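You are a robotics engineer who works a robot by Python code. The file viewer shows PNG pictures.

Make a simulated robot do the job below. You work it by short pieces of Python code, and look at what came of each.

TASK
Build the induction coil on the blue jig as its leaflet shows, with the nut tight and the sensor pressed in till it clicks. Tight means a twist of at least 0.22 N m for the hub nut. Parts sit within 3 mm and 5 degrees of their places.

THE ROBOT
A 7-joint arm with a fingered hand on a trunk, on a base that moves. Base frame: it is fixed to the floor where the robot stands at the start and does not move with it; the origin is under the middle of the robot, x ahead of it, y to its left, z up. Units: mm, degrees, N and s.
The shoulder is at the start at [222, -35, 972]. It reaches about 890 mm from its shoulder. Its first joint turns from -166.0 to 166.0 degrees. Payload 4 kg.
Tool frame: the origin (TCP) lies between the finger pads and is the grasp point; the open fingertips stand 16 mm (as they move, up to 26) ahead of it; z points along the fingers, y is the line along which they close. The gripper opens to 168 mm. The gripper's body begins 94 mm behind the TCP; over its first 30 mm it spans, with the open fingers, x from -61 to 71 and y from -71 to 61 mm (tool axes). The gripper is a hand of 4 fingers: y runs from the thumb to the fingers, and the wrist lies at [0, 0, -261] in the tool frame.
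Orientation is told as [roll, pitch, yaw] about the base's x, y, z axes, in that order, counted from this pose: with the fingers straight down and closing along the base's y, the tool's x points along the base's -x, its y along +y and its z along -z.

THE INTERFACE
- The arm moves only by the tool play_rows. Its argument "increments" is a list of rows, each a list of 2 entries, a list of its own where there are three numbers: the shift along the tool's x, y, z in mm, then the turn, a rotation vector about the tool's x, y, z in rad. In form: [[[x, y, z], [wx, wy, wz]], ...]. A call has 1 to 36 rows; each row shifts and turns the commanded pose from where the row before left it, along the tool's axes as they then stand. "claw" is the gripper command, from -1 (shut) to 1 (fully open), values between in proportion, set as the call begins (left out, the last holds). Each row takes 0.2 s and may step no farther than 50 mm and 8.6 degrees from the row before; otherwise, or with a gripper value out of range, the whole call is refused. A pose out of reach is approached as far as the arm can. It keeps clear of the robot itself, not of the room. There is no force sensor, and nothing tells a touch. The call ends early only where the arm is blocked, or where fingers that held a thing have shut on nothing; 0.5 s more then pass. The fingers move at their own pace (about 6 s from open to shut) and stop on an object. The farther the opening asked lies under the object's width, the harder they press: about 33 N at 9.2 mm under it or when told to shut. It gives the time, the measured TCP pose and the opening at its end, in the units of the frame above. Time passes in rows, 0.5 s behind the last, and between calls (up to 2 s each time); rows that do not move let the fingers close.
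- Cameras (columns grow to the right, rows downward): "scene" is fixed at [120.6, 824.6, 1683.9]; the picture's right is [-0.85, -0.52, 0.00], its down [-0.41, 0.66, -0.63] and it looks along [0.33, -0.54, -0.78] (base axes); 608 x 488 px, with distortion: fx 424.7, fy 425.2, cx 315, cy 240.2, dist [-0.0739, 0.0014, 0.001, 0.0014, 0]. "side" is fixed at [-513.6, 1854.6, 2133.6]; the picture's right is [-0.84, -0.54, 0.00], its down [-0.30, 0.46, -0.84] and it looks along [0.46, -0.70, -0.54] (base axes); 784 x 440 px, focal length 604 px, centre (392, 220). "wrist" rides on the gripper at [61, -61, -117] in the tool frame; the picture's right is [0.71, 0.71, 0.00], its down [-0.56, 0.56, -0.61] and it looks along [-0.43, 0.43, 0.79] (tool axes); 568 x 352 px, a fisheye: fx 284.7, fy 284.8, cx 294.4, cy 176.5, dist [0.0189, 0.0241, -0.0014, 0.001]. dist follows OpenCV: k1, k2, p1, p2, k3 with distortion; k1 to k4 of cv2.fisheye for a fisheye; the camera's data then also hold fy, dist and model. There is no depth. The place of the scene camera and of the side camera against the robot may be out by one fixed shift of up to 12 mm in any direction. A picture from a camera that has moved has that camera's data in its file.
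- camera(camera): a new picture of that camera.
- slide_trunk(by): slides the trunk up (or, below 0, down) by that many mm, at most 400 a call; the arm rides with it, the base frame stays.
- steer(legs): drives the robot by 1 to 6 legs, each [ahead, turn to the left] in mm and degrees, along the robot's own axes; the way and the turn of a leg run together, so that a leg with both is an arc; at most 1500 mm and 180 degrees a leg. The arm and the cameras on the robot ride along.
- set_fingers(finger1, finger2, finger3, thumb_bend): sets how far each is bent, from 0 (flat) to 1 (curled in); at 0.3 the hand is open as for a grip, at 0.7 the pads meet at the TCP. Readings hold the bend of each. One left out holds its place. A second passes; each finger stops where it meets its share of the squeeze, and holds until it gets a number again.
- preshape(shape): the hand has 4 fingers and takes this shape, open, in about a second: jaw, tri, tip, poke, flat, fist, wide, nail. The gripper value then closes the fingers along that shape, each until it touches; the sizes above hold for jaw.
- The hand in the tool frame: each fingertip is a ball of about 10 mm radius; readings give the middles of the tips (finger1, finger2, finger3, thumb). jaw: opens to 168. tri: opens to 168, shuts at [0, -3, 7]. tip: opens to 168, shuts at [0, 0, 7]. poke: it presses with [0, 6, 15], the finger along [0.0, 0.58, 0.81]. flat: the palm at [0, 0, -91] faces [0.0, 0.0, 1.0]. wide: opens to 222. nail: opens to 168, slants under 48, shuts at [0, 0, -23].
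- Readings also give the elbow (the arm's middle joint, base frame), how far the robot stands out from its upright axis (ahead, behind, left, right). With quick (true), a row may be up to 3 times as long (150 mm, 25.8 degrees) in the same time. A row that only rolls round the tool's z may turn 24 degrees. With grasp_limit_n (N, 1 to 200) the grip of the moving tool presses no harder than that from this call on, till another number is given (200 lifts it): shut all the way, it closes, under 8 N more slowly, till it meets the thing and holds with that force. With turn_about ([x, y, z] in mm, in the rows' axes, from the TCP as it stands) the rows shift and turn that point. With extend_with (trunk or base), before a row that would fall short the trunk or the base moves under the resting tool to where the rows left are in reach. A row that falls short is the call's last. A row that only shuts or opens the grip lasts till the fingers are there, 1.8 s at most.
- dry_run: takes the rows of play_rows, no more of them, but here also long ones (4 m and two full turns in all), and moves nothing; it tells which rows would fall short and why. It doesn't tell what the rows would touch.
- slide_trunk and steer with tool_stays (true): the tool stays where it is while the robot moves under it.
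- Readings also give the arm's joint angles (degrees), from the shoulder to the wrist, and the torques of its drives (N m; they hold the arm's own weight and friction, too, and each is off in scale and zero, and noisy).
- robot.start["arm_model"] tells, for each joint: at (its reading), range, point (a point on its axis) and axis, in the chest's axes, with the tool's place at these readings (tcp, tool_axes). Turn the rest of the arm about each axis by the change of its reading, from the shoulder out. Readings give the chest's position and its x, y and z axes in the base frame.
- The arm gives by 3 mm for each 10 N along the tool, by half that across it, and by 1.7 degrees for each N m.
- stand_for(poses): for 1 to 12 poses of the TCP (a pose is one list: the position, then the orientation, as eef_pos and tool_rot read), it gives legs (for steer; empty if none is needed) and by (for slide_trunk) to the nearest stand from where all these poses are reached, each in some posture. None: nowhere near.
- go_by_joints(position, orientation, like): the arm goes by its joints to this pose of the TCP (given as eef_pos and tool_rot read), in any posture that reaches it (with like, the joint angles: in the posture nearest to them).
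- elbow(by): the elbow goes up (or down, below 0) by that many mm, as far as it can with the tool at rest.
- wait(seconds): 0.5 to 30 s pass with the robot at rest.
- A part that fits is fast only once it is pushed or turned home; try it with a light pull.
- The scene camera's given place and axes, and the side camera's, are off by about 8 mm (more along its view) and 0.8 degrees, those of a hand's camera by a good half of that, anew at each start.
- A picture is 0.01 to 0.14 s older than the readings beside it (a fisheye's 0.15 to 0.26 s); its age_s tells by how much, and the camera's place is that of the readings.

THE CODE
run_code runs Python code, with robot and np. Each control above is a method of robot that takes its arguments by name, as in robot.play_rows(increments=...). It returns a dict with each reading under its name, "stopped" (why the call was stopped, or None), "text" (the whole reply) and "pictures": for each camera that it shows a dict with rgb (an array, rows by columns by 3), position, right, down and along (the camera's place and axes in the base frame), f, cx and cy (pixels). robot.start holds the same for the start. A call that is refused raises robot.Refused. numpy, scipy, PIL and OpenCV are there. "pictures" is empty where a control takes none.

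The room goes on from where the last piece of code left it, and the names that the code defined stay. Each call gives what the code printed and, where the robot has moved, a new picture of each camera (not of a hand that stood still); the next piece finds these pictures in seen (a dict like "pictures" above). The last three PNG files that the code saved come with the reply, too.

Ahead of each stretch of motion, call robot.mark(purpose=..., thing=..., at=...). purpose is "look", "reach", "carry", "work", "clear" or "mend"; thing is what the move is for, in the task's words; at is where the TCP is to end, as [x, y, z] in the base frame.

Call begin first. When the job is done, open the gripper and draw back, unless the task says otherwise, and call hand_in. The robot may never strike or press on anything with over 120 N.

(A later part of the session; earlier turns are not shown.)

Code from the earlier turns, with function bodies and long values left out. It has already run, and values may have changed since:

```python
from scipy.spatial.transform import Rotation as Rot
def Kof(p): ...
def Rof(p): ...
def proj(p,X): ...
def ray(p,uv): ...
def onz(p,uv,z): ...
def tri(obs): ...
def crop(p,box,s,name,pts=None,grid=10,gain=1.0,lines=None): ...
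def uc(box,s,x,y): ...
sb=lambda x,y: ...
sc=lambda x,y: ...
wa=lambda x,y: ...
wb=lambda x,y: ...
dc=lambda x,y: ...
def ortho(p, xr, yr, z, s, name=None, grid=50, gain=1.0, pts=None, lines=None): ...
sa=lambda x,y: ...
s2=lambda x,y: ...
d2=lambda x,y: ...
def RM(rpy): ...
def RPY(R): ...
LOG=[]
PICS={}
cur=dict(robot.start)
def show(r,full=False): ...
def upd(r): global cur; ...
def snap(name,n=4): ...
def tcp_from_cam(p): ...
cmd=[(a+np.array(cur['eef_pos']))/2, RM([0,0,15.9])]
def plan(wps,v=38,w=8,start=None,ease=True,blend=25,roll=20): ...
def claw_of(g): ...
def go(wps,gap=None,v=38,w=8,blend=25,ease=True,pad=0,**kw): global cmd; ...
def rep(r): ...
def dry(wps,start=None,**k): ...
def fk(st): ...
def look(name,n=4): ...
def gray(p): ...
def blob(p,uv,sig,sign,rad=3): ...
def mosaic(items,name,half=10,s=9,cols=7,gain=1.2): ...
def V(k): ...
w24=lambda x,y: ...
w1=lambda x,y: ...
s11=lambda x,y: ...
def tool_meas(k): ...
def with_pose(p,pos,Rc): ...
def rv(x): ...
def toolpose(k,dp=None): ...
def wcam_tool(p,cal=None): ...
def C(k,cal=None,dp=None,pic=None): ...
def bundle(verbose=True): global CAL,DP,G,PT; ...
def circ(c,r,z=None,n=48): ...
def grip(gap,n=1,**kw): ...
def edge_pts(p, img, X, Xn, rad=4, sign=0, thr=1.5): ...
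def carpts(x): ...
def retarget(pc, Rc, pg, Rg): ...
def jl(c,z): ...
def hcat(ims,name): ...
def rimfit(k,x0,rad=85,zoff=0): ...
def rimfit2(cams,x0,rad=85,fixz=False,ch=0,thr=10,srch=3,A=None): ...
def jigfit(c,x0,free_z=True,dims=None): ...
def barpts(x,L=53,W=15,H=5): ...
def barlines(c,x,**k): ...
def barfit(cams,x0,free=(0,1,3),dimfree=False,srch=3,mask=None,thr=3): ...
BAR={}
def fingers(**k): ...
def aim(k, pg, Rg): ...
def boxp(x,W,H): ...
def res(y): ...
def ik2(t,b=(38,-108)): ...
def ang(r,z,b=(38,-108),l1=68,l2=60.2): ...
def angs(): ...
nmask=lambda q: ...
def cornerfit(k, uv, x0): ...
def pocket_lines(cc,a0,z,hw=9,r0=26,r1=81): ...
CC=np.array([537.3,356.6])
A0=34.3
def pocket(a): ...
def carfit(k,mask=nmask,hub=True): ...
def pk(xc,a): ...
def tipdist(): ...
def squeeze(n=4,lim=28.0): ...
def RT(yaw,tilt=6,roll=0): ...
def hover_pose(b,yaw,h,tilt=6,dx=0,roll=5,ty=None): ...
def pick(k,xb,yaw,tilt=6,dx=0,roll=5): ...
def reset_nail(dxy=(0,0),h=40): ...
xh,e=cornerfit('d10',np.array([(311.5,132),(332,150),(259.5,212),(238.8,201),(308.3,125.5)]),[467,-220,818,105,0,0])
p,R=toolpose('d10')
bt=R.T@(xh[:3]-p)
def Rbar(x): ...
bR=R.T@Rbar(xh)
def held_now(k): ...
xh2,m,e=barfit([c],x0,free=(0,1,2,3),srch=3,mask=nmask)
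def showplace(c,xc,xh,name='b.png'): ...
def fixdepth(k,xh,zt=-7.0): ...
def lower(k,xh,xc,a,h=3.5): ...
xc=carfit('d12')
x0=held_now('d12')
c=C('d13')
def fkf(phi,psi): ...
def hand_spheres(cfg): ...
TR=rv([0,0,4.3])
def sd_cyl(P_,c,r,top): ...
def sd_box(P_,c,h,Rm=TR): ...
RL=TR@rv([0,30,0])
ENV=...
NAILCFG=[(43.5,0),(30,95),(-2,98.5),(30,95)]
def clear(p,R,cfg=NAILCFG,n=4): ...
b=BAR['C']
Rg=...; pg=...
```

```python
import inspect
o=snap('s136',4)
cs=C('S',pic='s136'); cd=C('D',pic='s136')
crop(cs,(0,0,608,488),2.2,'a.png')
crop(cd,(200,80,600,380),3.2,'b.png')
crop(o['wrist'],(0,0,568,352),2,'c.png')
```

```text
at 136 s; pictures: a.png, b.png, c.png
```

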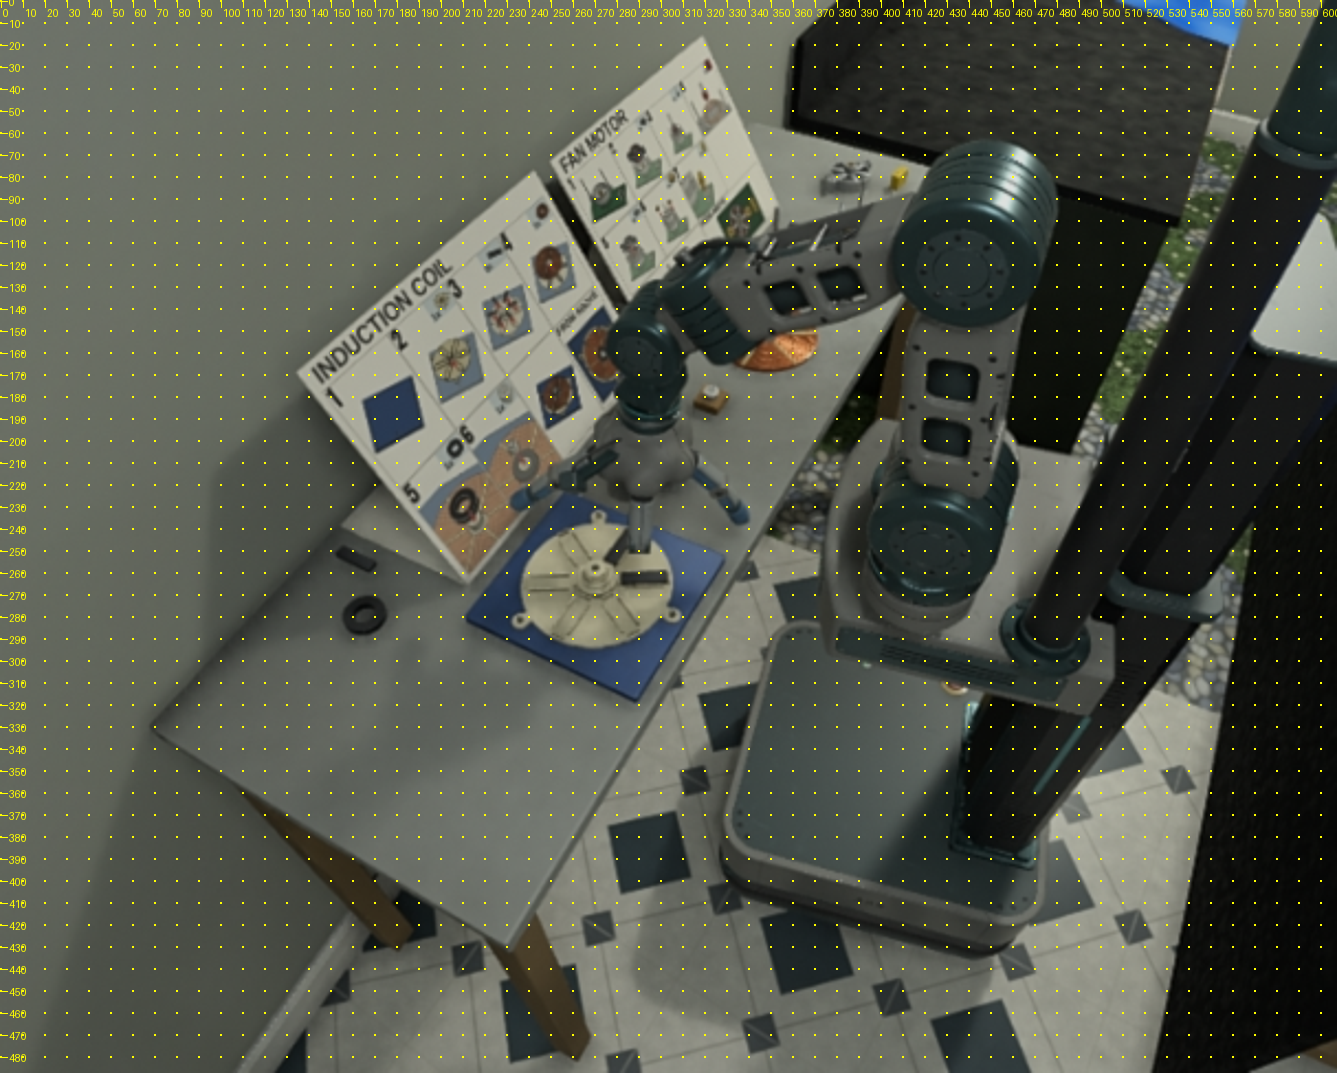

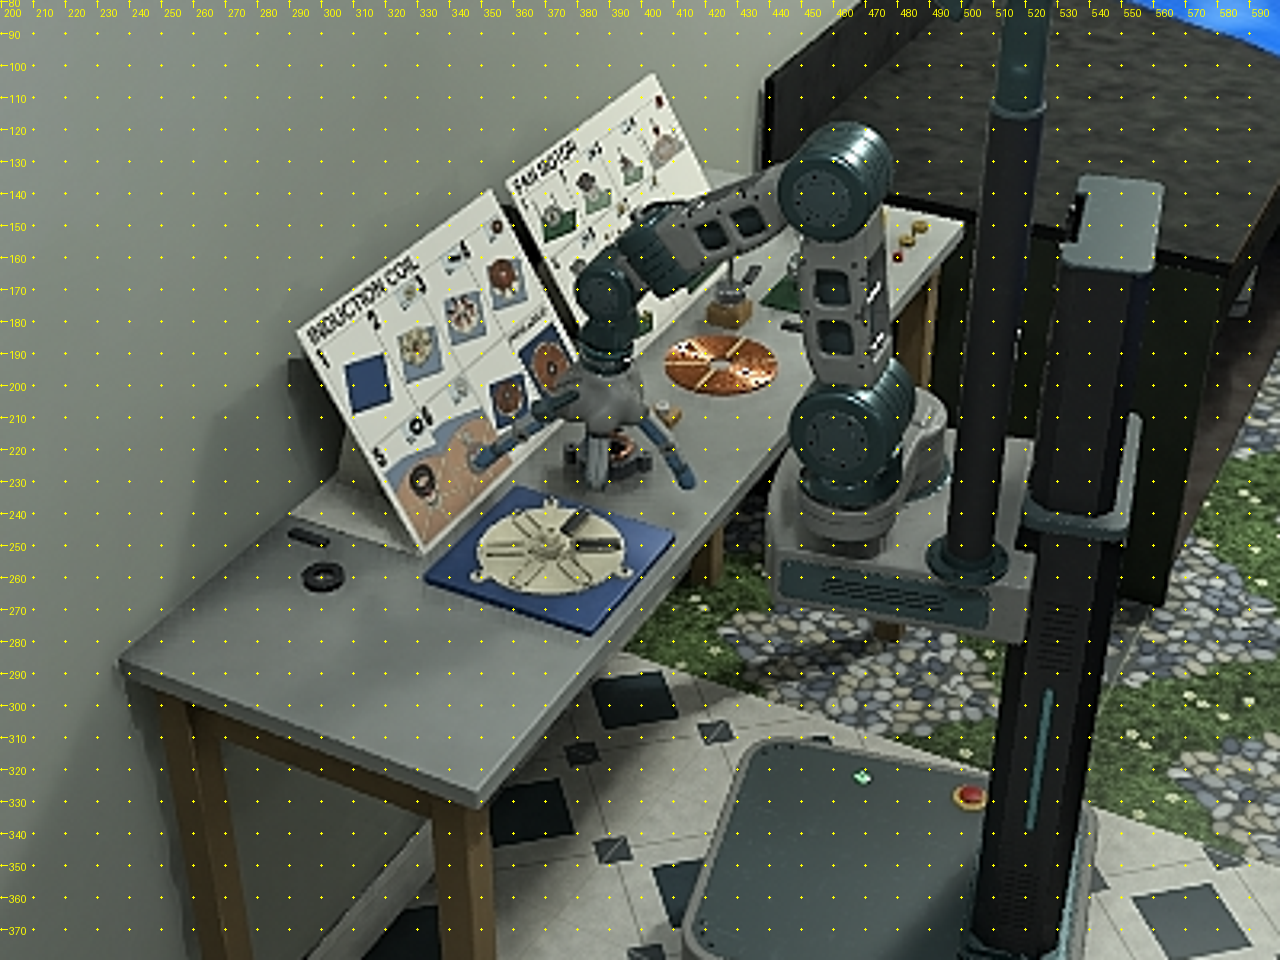

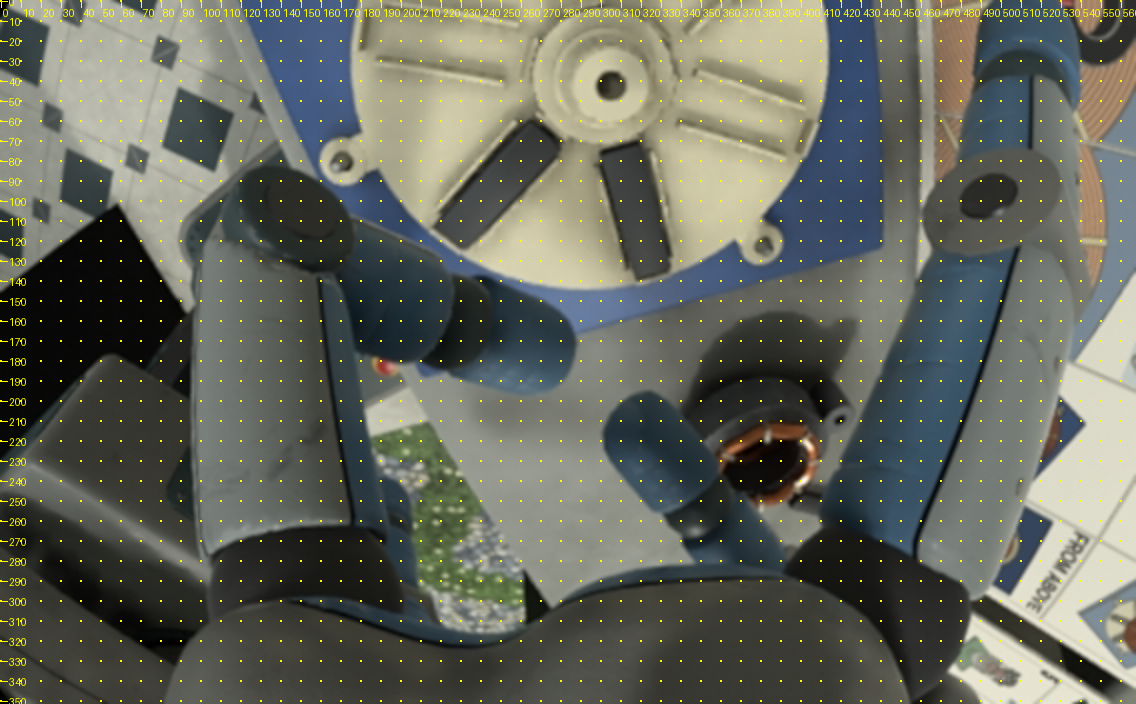

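```python
print(list(PICS.keys()))
print(cur['fingertips'])
for yaw in (-30,-28,-26,-24,-20):
    for tilt in (6,8):
        for dx in (-3,0,4):
            p,R=hover_pose(BAR['C'],yaw,-0.8,tilt,dx,7)
            print(yaw,tilt,dx,clear(p,R,n=4))
for L in LOG[-22:]:
    print(L['time_s'],np.round(L['eef_pos'],1),np.round(L['tool_rot'],1),L['finger_gap'],np.round(L['fingertips'],1).tolist())
```

```text
['p0', 'p1', 'p2', 'p3', 'p4', 'p5', 'p6', 'p7', 'p8', 'p9', 'p10', 'b1', 'b2', 'b3', 'b4', 'b5', 'b6', 'b7', 'b8', 'b9', 'b10', 'b11', 'b12', 'b13', 'b14', 'b15', 'b16', 'b17', 'b18', 'b19', 'b20', 'f1', 'f2', 'f3', 'f4', 'f5', 'n1', 'n2', 'n3', 'n4', 'n5', 'n6', 'n7', 'n8', 'n9', 'n10', 'n11', 'n12', 'n13', 'd1', 'd2', 'd3', 'd4', 'd5', 'd6', 'd7', 'd8', 'd9', 'd10', 'd11', 'd12', 'd13', 's136']
[[123.9, 0.5, -12.2], [0.5, 18.5, -22.6], [-116.1, 0.5, -6.4], [0.0, -17.8, -23.3]]
-30 6 -3 [(-2.3, 'earN', 'f1tip'), (-1.5, 'sblock', 'f4dist'), (2.8, 'sensor', 'f4dist'), (7.5, 'stator', 'f1dist')]
-30 6 0 [(-2.6, 'earN', 'f1tip'), (-0.5, 'sblock', 'f4dist'), (5.8, 'sensor', 'f4dist'), (6.9, 'stator', 'f1dist')]
-30 6 4 [(-2.4, 'earN', 'f1tip'), (0.7, 'sblock', 'f4dist'), (6.2, 'stator', 'f1dist'), (9.8, 'sensor', 'f4dist')]
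-30 8 -3 [(-2.3, 'earN', 'f1tip'), (-1.2, 'sblock', 'f4dist'), (3.4, 'sensor', 'f4dist'), (8.3, 'stator', 'f1dist')]
-30 8 0 [(-2.7, 'earN', 'f1tip'), (-0.4, 'sblock', 'f4dist'), (6.3, 'sensor', 'f4dist'), (7.4, 'stator', 'f1dist')]
-30 8 4 [(-2.4, 'earN', 'f1tip'), (0.8, 'sblock', 'f4dist'), (6.4, 'stator', 'f1dist'), (10.3, 'sensor', 'f4dist')]
-28 6 -3 [(-0.6, 'sblock', 'f4dist'), (2.1, 'earN', 'f1tip'), (5.0, 'sensor', 'f4dist'), (11.2, 'stator', 'f1dist')]
-28 6 0 [(0.3, 'sblock', 'f4dist'), (1.8, 'earN', 'f1tip'), (8.0, 'sensor', 'f4dist'), (10.4, 'stator', 'f1dist')]
-28 6 4 [(1.8, 'earN', 'f1tip'), (2.0, 'sblock', 'f4dist'), (9.7, 'stator', 'f1dist'), (11.9, 'sensor', 'f4dist')]
-28 8 -3 [(-0.3, 'sblock', 'f4dist'), (2.1, 'earN', 'f1tip'), (5.5, 'sensor', 'f4dist'), (11.8, 'stator', 'f1dist')]
-28 8 0 [(0.4, 'sblock', 'f4dist'), (1.7, 'earN', 'f1tip'), (8.5, 'sensor', 'f4dist'), (11.0, 'stator', 'f1dist')]
-28 8 4 [(1.8, 'earN', 'f1tip'), (2.1, 'sblock', 'f4dist'), (10.1, 'stator', 'f1dist'), (12.4, 'sensor', 'f4dist')]
-26 6 -3 [(0.2, 'sblock', 'f4dist'), (6.4, 'earN', 'f1tip'), (7.1, 'sensor', 'f4dist'), (14.8, 'stator', 'f1dist')]
-26 6 0 [(1.3, 'sblock', 'f4dist'), (6.1, 'earN', 'f1tip'), (10.1, 'sensor', 'f4dist'), (14.0, 'stator', 'f1dist')]
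-26 6 4 [(3.3, 'sblock', 'f4dist'), (6.0, 'earN', 'f1tip'), (13.0, 'leaf1', 'f3prox'), (13.2, 'stator', 'f1dist')]
-26 8 -3 [(0.4, 'sblock', 'f4dist'), (6.4, 'earN', 'f1tip'), (7.6, 'sensor', 'f4dist'), (15.3, 'stator', 'f1dist')]
-26 8 0 [(1.5, 'sblock', 'f4dist'), (6.1, 'earN', 'f1tip'), (10.6, 'sensor', 'f4dist'), (14.5, 'stator', 'f1dist')]
-26 8 4 [(3.5, 'sblock', 'f4dist'), (6.1, 'earN', 'f1tip'), (11.9, 'leaf1', 'f3prox'), (13.6, 'stator', 'f1dist')]
-24 6 -3 [(1.1, 'sblock', 'f4dist'), (9.2, 'sensor', 'f4dist'), (10.7, 'earN', 'f1tip'), (18.0, 'leaf1', 'f3prox')]
-24 6 0 [(2.5, 'sblock', 'f4dist'), (10.5, 'earN', 'f1tip'), (12.2, 'sensor', 'f4dist'), (15.6, 'leaf1', 'f3prox')]
-24 6 4 [(4.9, 'sblock', 'f4dist'), (10.3, 'earN', 'f1tip'), (12.4, 'leaf1', 'f3prox'), (16.2, 'sensor', 'f4dist')]
-24 8 -3 [(1.4, 'sblock', 'f4dist'), (9.7, 'sensor', 'f4dist'), (10.7, 'earN', 'f1tip'), (17.1, 'leaf1', 'f3prox')]
-24 8 0 [(2.8, 'sblock', 'f4dist'), (10.5, 'earN', 'f1tip'), (12.7, 'sensor', 'f4dist'), (14.6, 'leaf1', 'f3prox')]
-24 8 4 [(5.1, 'sblock', 'f4dist'), (10.3, 'earN', 'f1tip'), (11.3, 'leaf1', 'f3prox'), (16.6, 'sensor', 'f4dist')]
-20 6 -3 [(3.5, 'sblock', 'f4dist'), (13.1, 'sensor', 'f4dist'), (17.0, 'leaf1', 'f3prox'), (19.4, 'earN', 'f1tip')]
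-20 6 0 [(5.4, 'sblock', 'f4dist'), (14.5, 'leaf1', 'f3prox'), (16.1, 'sensor', 'f4dist'), (19.2, 'earN', 'f1tip')]
-20 6 4 [(8.3, 'sblock', 'f4dist'), (11.2, 'leaf1', 'f3prox'), (18.8, 'earN', 'f1tip'), (20.1, 'sensor', 'f4dist')]
-20 8 -3 [(3.9, 'sblock', 'f4dist'), (13.6, 'sensor', 'f4dist'), (16.0, 'leaf1', 'f3prox'), (19.3, 'earN', 'f1tip')]
-20 8 0 [(5.7, 'sblock', 'f4dist'), (13.5, 'leaf1', 'f3prox'), (16.5, 'sensor', 'f4dist'), (19.2, 'earN', 'f1tip')]
-20 8 4 [(8.6, 'sblock', 'f4dist'), (10.1, 'leaf1', 'f3prox'), (18.8, 'earN', 'f1tip'), (20.5, 'sensor', 'f4dist')]
103.7 [ 491.2 -213.6  788. ] [  0.    5.9 -76.1] 113.2 [[126.4, 0.0, -14.7], [0.2, 8.6, -21.9], [22.6, 0.4, -51.5], [0.1, -22.5, -22.8]]
104.7 [ 492.2 -213.3  789.3] [ -0.1   5.8 -76. ] 113.2 [[126.4, 0.0, -14.7], [0.6, 5.0, -21.0], [22.6, 0.4, -51.5], [0.8, -23.2, -22.3]]
105.6 [ 491.6 -213.7  791. ] [ -0.2   5.8 -75.8] 113.8 [[126.4, 0.0, -14.7], [0.6, 3.2, -20.3], [22.6, 0.4, -51.5], [0.0, -23.8, -21.0]]
106.9 [ 489.3 -213.5  808.5] [  0.1   6.  -76.1] 113.2 [[126.4, 0.0, -14.7], [-0.6, -4.8, -17.7], [22.6, 0.4, -51.5], [0.6, -20.9, -23.4]]
107.8 [ 491.3 -212.7  853.6] [  0.    5.8 -76.1] 20.6 [[124.5, 0.5, -13.4], [-0.3, 19.1, -22.8], [-122.1, -0.7, -11.1], [0.3, -20.1, -24.1]]
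109.1 [ 491.2 -212.6  853.1] [  0.    5.9 -76.1] 112.8 [[126.2, 0.2, -15.1], [-0.7, 20.4, -23.2], [-69.2, -0.6, 14.0], [0.3, -20.1, -24.1]]
112.4 [ 480.3 -214.6  811.5] [  5.3   6.1 -71.3] 112.9 [[126.2, 0.2, -15.1], [-0.7, 20.4, -23.2], [24.1, 0.8, -48.0], [0.3, -20.1, -24.1]]
113.5 [ 480.  -213.7  788.5] [  4.9   6.1 -72.4] 112.9 [[126.2, 0.2, -15.1], [-0.7, 20.4, -23.2], [23.8, -0.2, -52.0], [0.3, -20.1, -24.1]]
114.6 [ 478.8 -213.8  790.1] [  4.9   6.  -72.2] 113.3 [[126.2, 0.2, -15.1], [-0.3, 6.6, -21.8], [23.8, -0.2, -52.0], [0.1, -21.3, -23.0]]
115.4 [ 480.2 -214.5  792. ] [  4.9   5.9 -72.1] 113.4 [[126.2, 0.2, -15.1], [-0.2, 4.4, -19.3], [23.8, -0.2, -52.0], [0.0, -22.7, -21.5]]
116.7 [ 479.3 -214.4  808.9] [  4.9   6.  -72.5] 113.0 [[126.2, 0.2, -15.1], [0.7, -3.6, -17.6], [23.8, -0.2, -52.0], [-0.1, -20.8, -23.5]]
117.6 [ 478.3 -212.6  850.4] [  4.7   6.  -72.4] 16.4 [[124.1, -0.2, -13.2], [0.4, 17.6, -23.0], [-121.8, 0.5, -10.9], [0.1, -18.0, -23.3]]
118.9 [ 478.3 -212.6  850. ] [  4.9   6.1 -72.4] 113.0 [[126.0, -0.7, -15.0], [0.4, 17.6, -23.0], [-68.9, -0.1, 13.9], [0.1, -18.0, -23.3]]
122.3 [ 472.  -216.8  810. ] [  6.2   6.1 -74.1] 113.0 [[126.0, -0.7, -15.0], [0.4, 17.6, -23.0], [23.8, -0.3, -50.4], [0.1, -18.0, -23.3]]
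123.6 [ 470.  -216.6  789.1] [  6.9   6.  -75.1] 113.0 [[126.0, -0.7, -15.0], [0.4, 17.6, -23.0], [23.9, -0.5, -51.4], [0.1, -18.0, -23.3]]
124.4 [ 470.  -215.8  788.9] [  6.9   6.  -75.1] 112.7 [[126.0, -0.7, -15.0], [0.5, 7.9, -21.4], [23.9, -0.5, -51.4], [-0.4, -19.4, -23.1]]
125.1 [ 469.9 -216.1  789.7] [  6.8   6.  -75.1] 112.7 [[126.0, -0.7, -15.0], [-0.1, 5.2, -23.0], [23.9, -0.5, -51.4], [-0.4, -19.6, -21.4]]
126.0 [ 470.2 -216.7  791.7] [  6.9   5.9 -75. ] 112.7 [[126.0, -0.7, -15.0], [-0.8, 6.1, -22.2], [23.9, -0.5, -51.4], [-0.4, -19.6, -21.4]]
127.4 [ 469.8 -216.5  808.8] [  6.9   6.1 -75.1] 112.6 [[126.0, -0.7, -15.0], [-0.1, 5.2, -19.7], [23.9, -0.5, -51.4], [-0.4, -19.6, -21.4]]
132.5 [500.6 324.2 824.7] [   3.1    6.3 -145.5] 112.6 [[126.0, -0.7, -15.0], [-0.1, 5.2, -19.7], [23.9, -0.5, -51.4], [-0.4, -19.6, -21.4]]
134.1 [499.9 320.4 814.5] [   3.1    6.3 -146. ] 112.7 [[126.0, -0.7, -15.0], [0.0, 5.0, -20.6], [23.9, -0.5, -51.4], [-0.4, -19.6, -21.4]]
135.6 [515.4 302.7 894.6] [   3.1    6.3 -146. ] 17.3 [[123.9, 0.5, -12.2], [0.5, 18.5, -22.6], [-116.1, 0.5, -6.4], [0.0, -17.8, -23.3]]
at 136 s; pictures: none, as the robot has not moved
```

```python
def chk(wps,cfg=None,n=3,**k):
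    rows,poses=plan(wps,**k); best={}
    for i,(p,R) in enumerate(poses):
        for d,o,l in clear(p,R,cfg or NAILCFG,n=30):
            if o not in best or d<best[o][0]: best[o]=(d,o,l,i)
    print(len(rows),sorted(best.values())[:n]); return min(best.values())[0]
pg,Rg=hover_pose(BAR['C'],-26.5,22,6,3,7)
W=[([pg[0]-12,pg[1]+12,872],Rg),(pg+[0,0,22],Rg),(pg,None)]
d=chk(W,v=30,w=8)
assert d>2
robot.mark(purpose='reach',thing='ferrite bar',at=(pg-[0,0,23]).round(1).tolist())
fingers(finger1=0.0,finger3=1.0)
go(W,v=30,w=8,pad=1)
look('c1')
c=C('c1'); xb,n_,e_=barfit([c],BAR['C'],free=(0,1,3),srch=6,mask=nmask); print(xb.round(1),n_,e_)
crop(c,(0,0,568,352),2.4,'a.png',lines=barlines(c,xb[:6],L=52,W=14.8,H=5.5)[:2],grid=20,gain=1.2)
```

```text
19 [(7.4, 'earN', 'f1tip', 18), (18.5, 'stator', 'f1tip', 18), (20.3, 'sensor', 'f4dist', 18)]
t 136.9 cmd [515.1 300.6 894.5] [   3.      6.   -146.13] | eef [515.3 302.9 894.1] [   3.1    6.3 -146. ] | 
   gap 112.8 bend [0.   0.74 0.45 0.52] tips [[126.4, -0.7, -14.7], [0.5, 18.5, -22.6], [-59.6, 0.2, 15.5], [0.0, -17.8, -23.3]] 
   q [-85.1, 92.0, -0.5, 131.6, 0.2, 41.8, 65.0] tau [0.25, 0.2, -9.26, -8.22, -0.11, -0.34, -0.09] chest z 1052.0 STOP None
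t 141.1 cmd [642.8  67.8 811.8] [  7.    6.  -26.5] | eef [643.1  68.4 810.6] [  7.    5.8 -26.4] | 
   gap 112.8 bend [0.   0.74 1.   0.52] tips [[126.4, -0.7, -14.7], [0.5, 18.5, -22.6], [22.6, 0.1, -52.4], [0.0, -17.8, -23.3]] 
   q [-57.9, 107.4, 38.2, 94.8, -10.4, 53.2, -88.8] tau [-0.43, 0.79, -19.09, -7.15, -0.21, 0.07, -0.05] chest z 1052.1 STOP None
   c1 cam [642.2  68.8 810.7] [  6.99   5.85 -26.42] fk [642.6  70.3 810.4] [  6.99   5.83 -26.45]
[638.6  63.9 801.  -38.9   0.    0.   52.   14.8   5.5] 30 0.09878618012545434
at 141 s; pictures: scene, wrist, side, a.png
```

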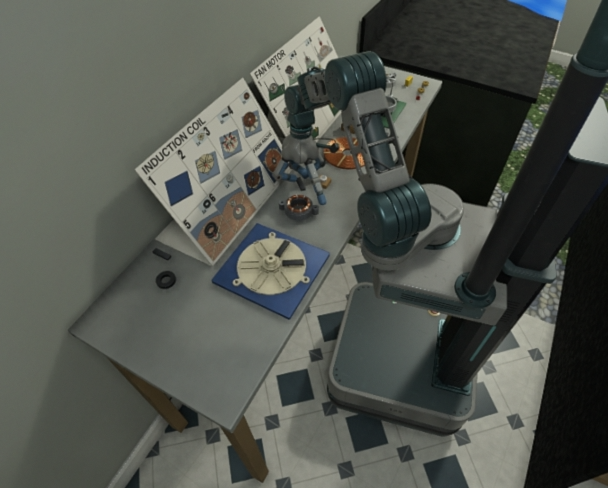

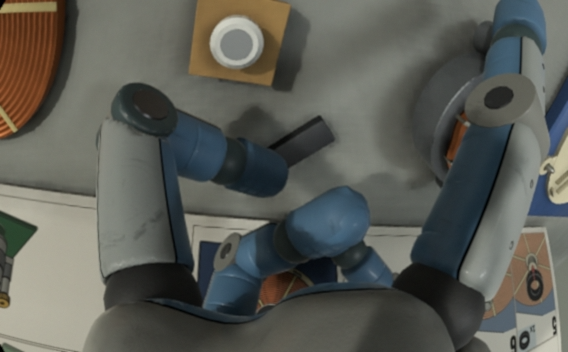

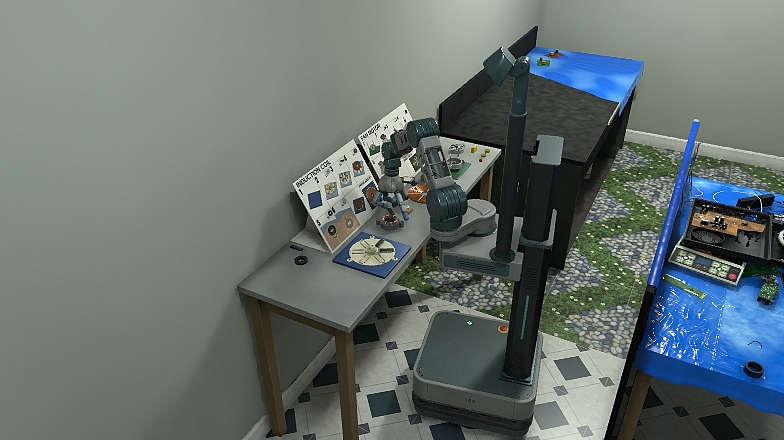

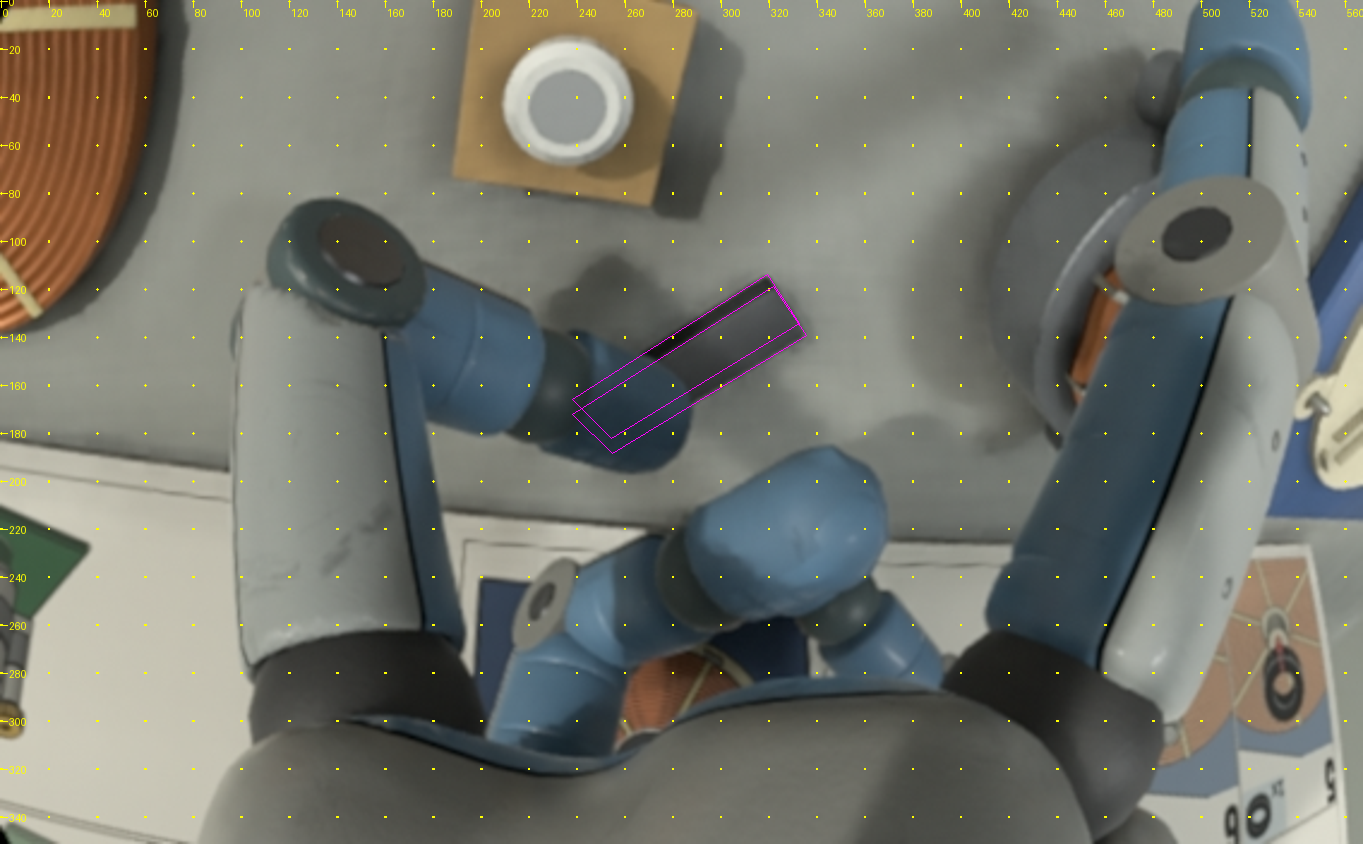

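```python
for z in (812,815,818): print(z,[onz(c,uv,z).round(1) for uv in ((188,73),(271,85),(290,6))])
print('sensor',onz(c,(236,44),824.4))
Ls=[proj(c,circ([585,160],39,z)) for z in (801,832)]+[proj(c,circ([541,143],8,z)) for z in (801,831)]+[proj(c,circ([629,176],8,z)) for z in (801,831)]
pg,Rg=hover_pose(xb,-26.5,-0.8,6,3,7)
S,lab=hand_spheres(NAILCFG); P_=S[:,:3]@Rg.T+pg
print(clear(pg,Rg), P_[16])
crop(c,(380,0,568,220),5,'a.png',lines=Ls,pts=proj(c,P_),gain=1.4)
cs=C('S',pic='c1'); crop(cs,(260,130,360,230),9,'b.png',lines=[proj(cs,circ([541,143],8,z)) for z in (801,831)],gain=1.4)
```

```text
812 [array([604.1,   9.4, 812. ]), array([601.6,  44.6, 812. ]), array([567.7,  41.9, 812. ])]
815 [array([603.1,   9.7, 815. ]), array([600.6,  44.1, 815. ]), array([567.5,  41.5, 815. ])]
818 [array([602. ,  10.1, 818. ]), array([599.6,  43.5, 818. ]), array([567.4,  41. , 818. ])]
sensor [585.27929756  25.78628579 824.4       ]
[(1.0, 'sblock', 'f4dist'), (7.0, 'earN', 'f1tip'), (11.4, 'sensor', 'f4dist'), (14.7, 'stator', 'f1dist')] [529.02640656 120.25018597 817.05799519]
at 141 s; pictures: a.png, b.png
```

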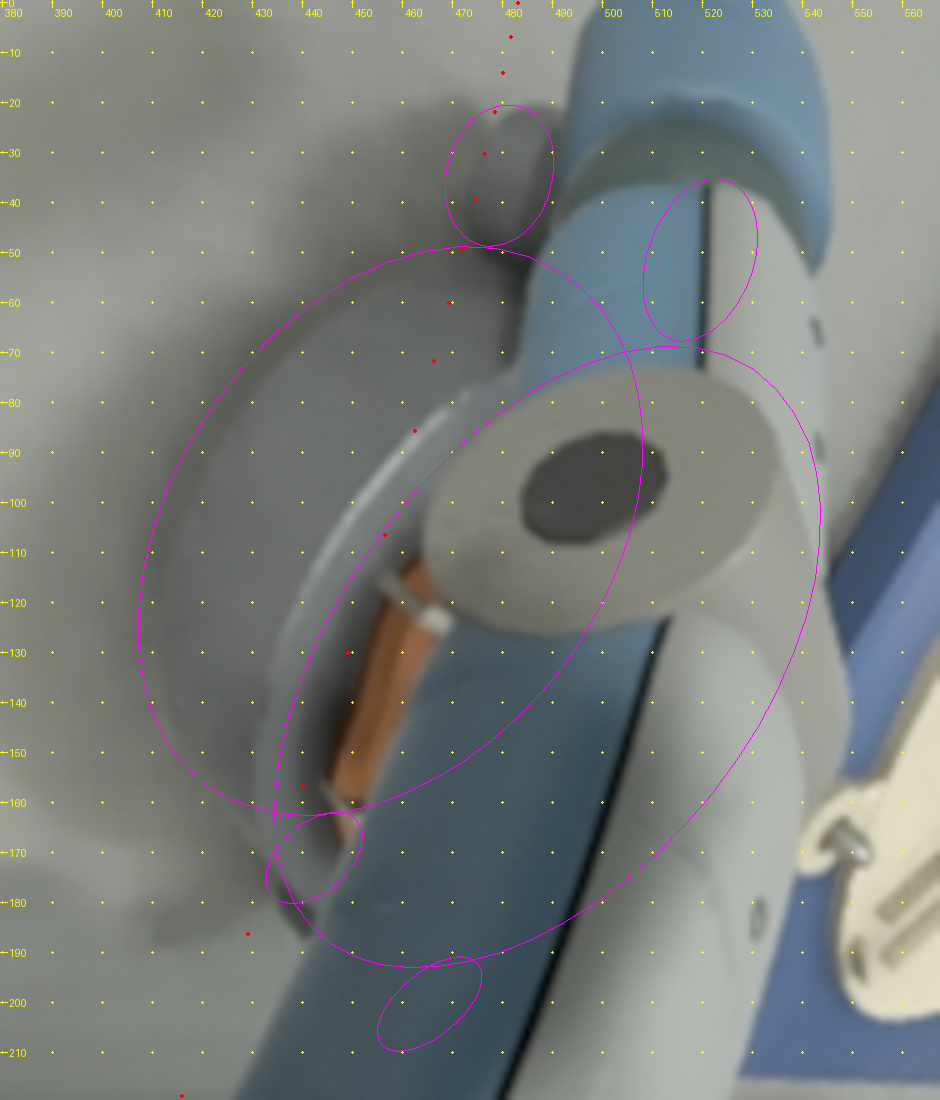

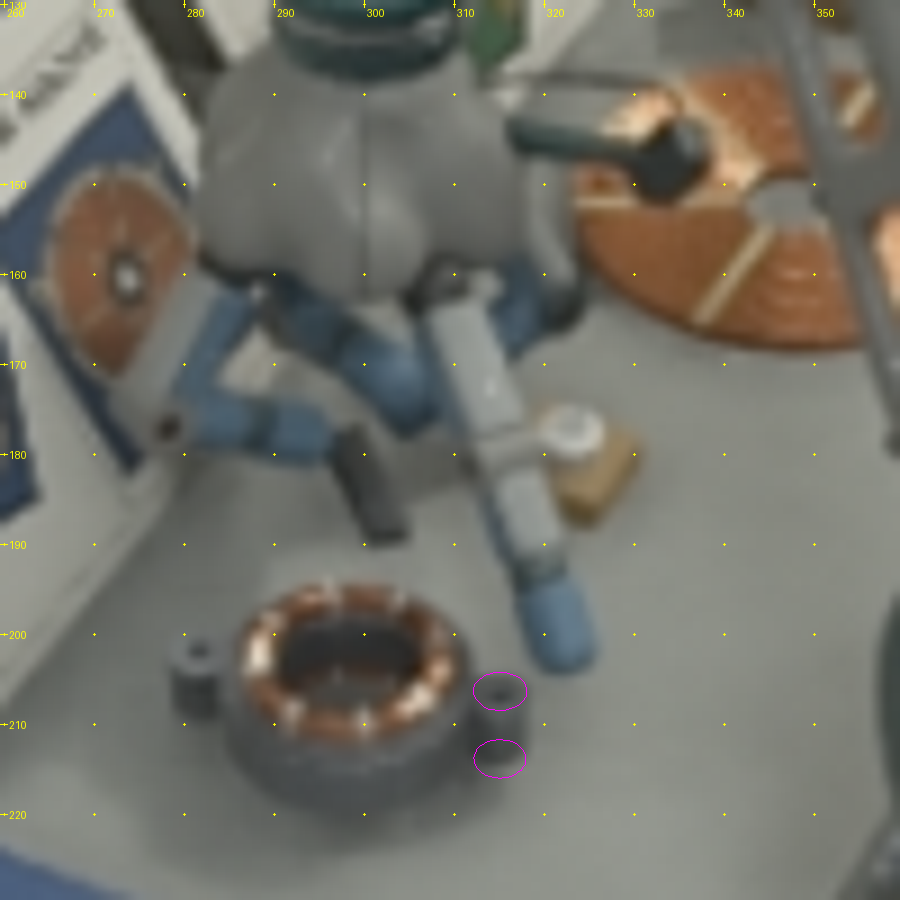

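```python
ENV['sblock']=lambda P_:sd_box(P_,np.array([585.3,25.8,808]),np.array([17.5,17.5,7]))
print(clear(*hover_pose(xb,-28,-0.8,6,2,7)))
pick('c1',xb,-28,6,2,7)
squeeze(1,20)
go([(cmd[0]+[0,0,.5],None)],grasp_limit_n=12)
squeeze(1,20)
print(tipdist())
if 23<tipdist()<28:
    robot.mark(purpose='carry',thing='ferrite bar',at=np.r_[pk(np.r_[CC,817],334.3)[:2],814].round(1).tolist())
    go([(cmd[0]+[0,0,19],None)],v=6)
print(tipdist())
look('c2'); c=C('c2'); crop(c,(150,40,430,260),4.5,'a.png',gain=1.4)
```

```text
[(2.2, 'sblock', 'f4dist'), (3.8, 'earN', 'f1tip'), (8.9, 'sensor', 'f4dist'), (12.3, 'stator', 'f1dist')]
t 142.4 cmd [640.2  65.3 790.4] [  7.     6.18 -28.08] | eef [640.5  65.6 789.4] [  7.1   6.  -27.8] | 
   gap 112.8 bend [0.   0.74 1.   0.52] tips [[126.4, -0.7, -14.7], [0.5, 18.5, -22.6], [22.6, 0.1, -52.4], [0.0, -17.8, -23.3]] 
   q [-57.5, 107.5, 40.6, 95.4, -10.0, 50.3, -88.6] tau [0.51, 0.01, -18.86, -7.31, -0.27, 0.27, -0.06] chest z 1052.1 STOP None
  sq 26.9 [0.1, 6.8, -20.9] [0.4, -20.1, -21.8] [641.2, 67.5, 791.5] [0.77, 1.04, -16.84, -6.34, 0.42, 0.16, -0.08]
t 144.0 cmd [640.2  65.3 790.9] [  7.     6.18 -28.08] | eef [640.9  67.1 792. ] [  7.    5.9 -27.8] | 
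   gap 112.9 bend [0.   0.78 1.   0.5 ] tips [[126.4, -0.7, -14.7], [0.1, 6.8, -20.9], [22.6, 0.1, -52.4], [0.4, -20.1, -21.8]] 
   q [-57.6, 107.5, 40.3, 95.4, -9.9, 50.5, -88.5] tau [0.6, 1.2, -16.82, -6.06, 0.05, 0.22, -0.11] chest z 1052.1 STOP None
  sq 27.6 [0.3, 7.4, -19.5] [0.4, -20.1, -21.8] [639.4, 66.8, 792.7] [0.77, 0.88, -16.03, -5.7, 0.13, 0.12, -0.1]
27.596195389944608
t 146.4 cmd [640.2  65.3 809.9] [  7.     6.18 -28.08] | eef [639.6  67.3 808.7] [  7.1   6.  -27.8] | 
   gap 112.9 bend [0.   0.78 1.   0.51] tips [[126.4, -0.7, -14.7], [0.8, 5.2, -18.2], [22.6, 0.1, -52.4], [0.5, -19.8, -22.4]] 
   q [-59.1, 109.1, 38.9, 93.7, -10.8, 53.7, -87.5] tau [0.31, 0.51, -18.81, -7.47, -0.33, 0.13, -0.05] chest z 1051.9 STOP None
25.352120226915932
   c2 cam [640.2  65.7 809.8] [  7.06   6.06 -27.84] fk [640.3  67.9 809.9] [  7.07   6.03 -27.87]
at 146 s; pictures: scene, wrist, side, a.png
```

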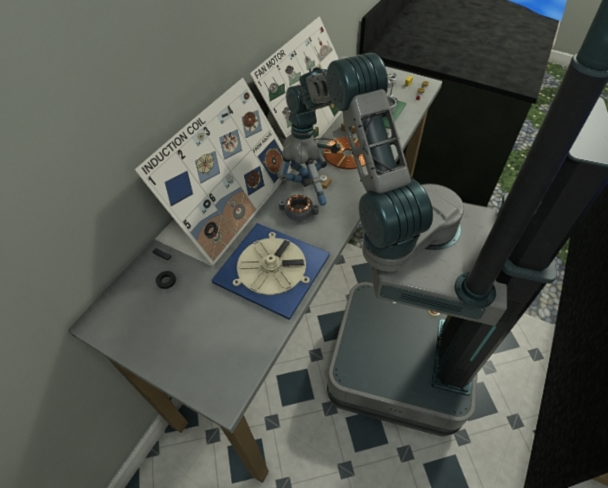

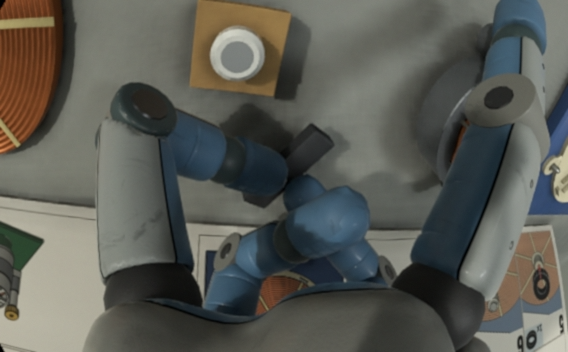

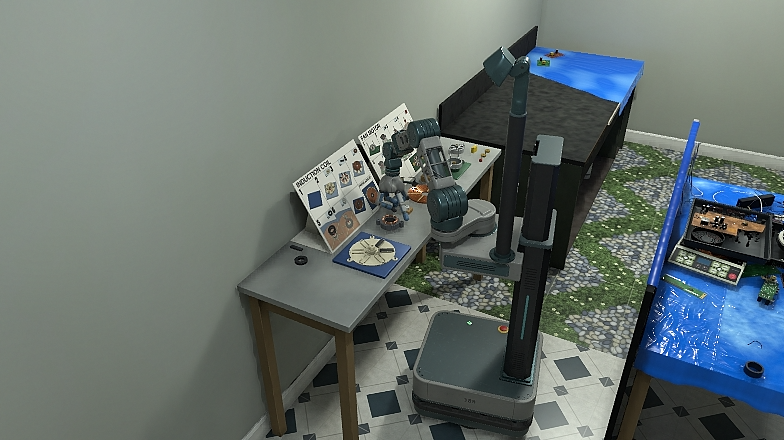

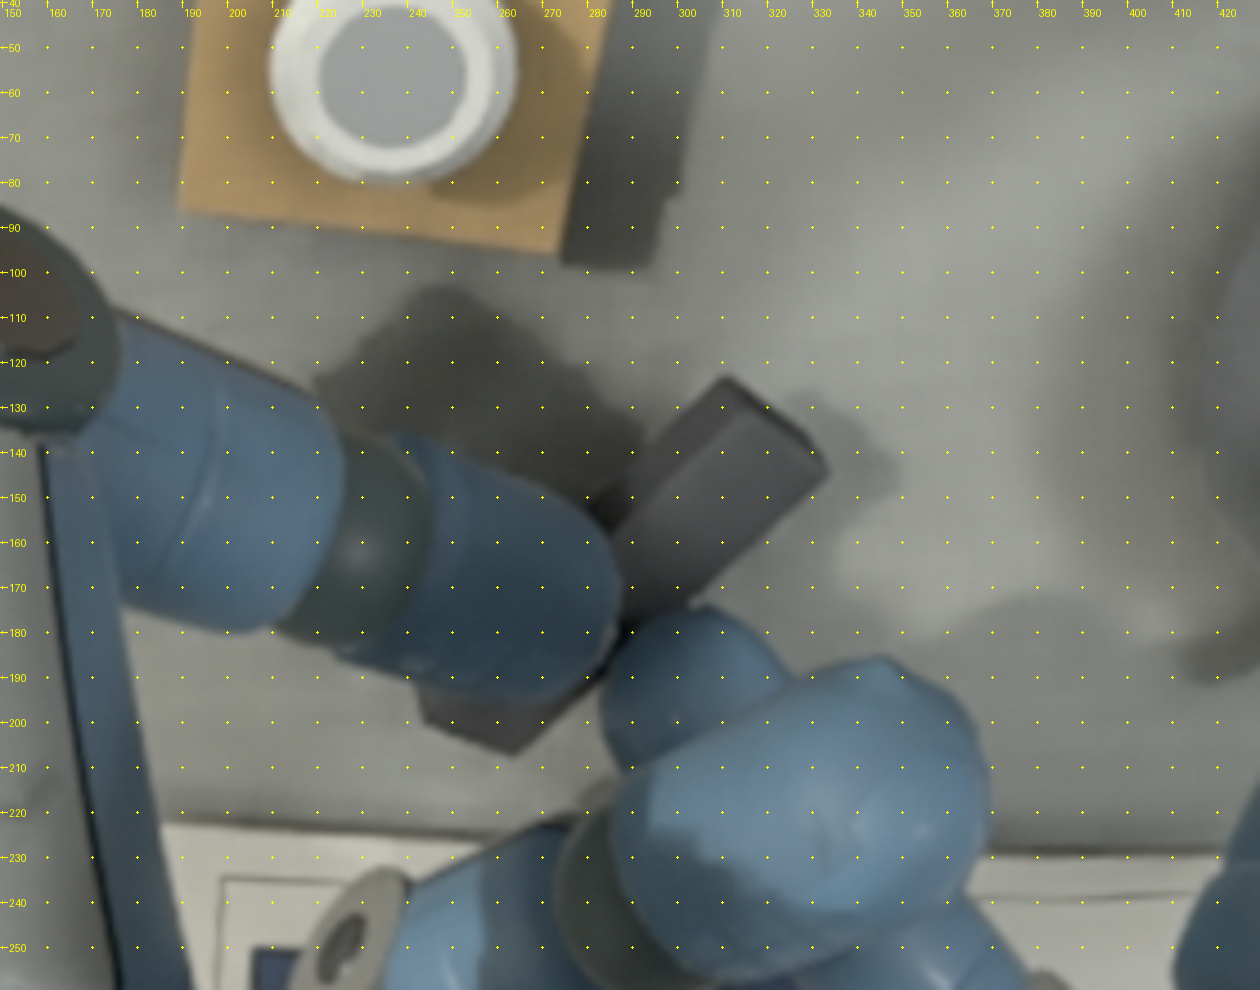

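```python
def inhand(k,srch=5):
    global bt,bR
    c=C(k); xh,n_,e_=barfit([c],held_now(k),free=(0,1,3),srch=srch,mask=nmask)
    p,R=toolpose(k); b=R.T@(xh[:3]-p); print('  held',xh[:6].round(1),n_,round(e_,2),'tool',b.round(1))
    return xh,b,R.T@Rot.from_euler('xyz',[xh[4],xh[5],xh[3]],degrees=True).as_matrix()
print(bt,Rot.from_matrix(bR).as_euler('xyz',degrees=True))
bt0,bR0=bt.copy(),bR.copy()
bt=bt0+[3,0,0]
xh,bt,bR=inhand('c2')
crop(c,(150,40,430,260),4.5,'a.png',gain=1.4,lines=barlines(c,xh[:6],L=52,W=14.8,H=5.5)[:2])
ENV['hub']=lambda P_:sd_cyl(P_,CC,12.5,844)
a=334.3; Rg=RT(a-360,6,3); pg=pk(np.r_[CC,817],a)+[0,0,13]-Rg@bt
W=[(cmd[0]+[0,0,45],None),(np.r_[pg[:2],857],Rg),(pg,None)]
d=chk(W,v=26,blend=18)
assert d>2
go(W,v=26,blend=18,pad=1)
look('c3'); c=C('c3'); xc=carfit('c3'); xh2,n_,e_=barfit([c],held_now('c3'),free=(0,1,2,3),srch=3,mask=nmask); print(xh2.round(1),n_,e_,tipdist())
showplace(c,xc,xh2)
```

```text
[-2.74899449 -6.70785107 -4.67876045] [-170.9787869    -6.13318703   -0.72856284]
  held [637.1  60.  813.4 154.4   1.9   0.1] 41 0.23 tool [-0.2 -7.2 -4.8]
15 [(16.2, 'earN', 'f1tip', 0), (24.9, 'stator', 'f1tip', 0), (26.4, 'sensor', 'f4dist', 0)]
t 149.8 cmd [587.8 340.6 825.6] [  3.    6.  -25.7] | eef [587.9 342.4 825.4] [  3.    6.  -25.5] | 
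   gap 112.9 bend [0.   0.78 1.   0.51] tips [[126.4, -0.7, -14.7], [0.8, 5.2, -18.2], [22.6, 0.1, -52.4], [-0.4, -18.2, -22.1]] 
   q [-82.4, 90.9, 30.3, 105.0, -8.7, 47.7, -50.7] tau [-0.31, 0.86, -17.08, -7.05, -0.39, 0.03, -0.1] chest z 1054.0 STOP None
   c3 cam [588.3 342.2 824.8] [  3.02   5.94 -25.42] fk [586.8 343.9 825.8] [  3.11   5.95 -25.46]
   carrier [536.15 357.18 817.05] 35 24 0.1
[585.2 336.4 828.9 157.9   5.9   0.   52.   14.8   5.5] 37 0.210743545026908 23.753105060181078
at 150 s; pictures: scene, wrist, side, a.png, b.png
```

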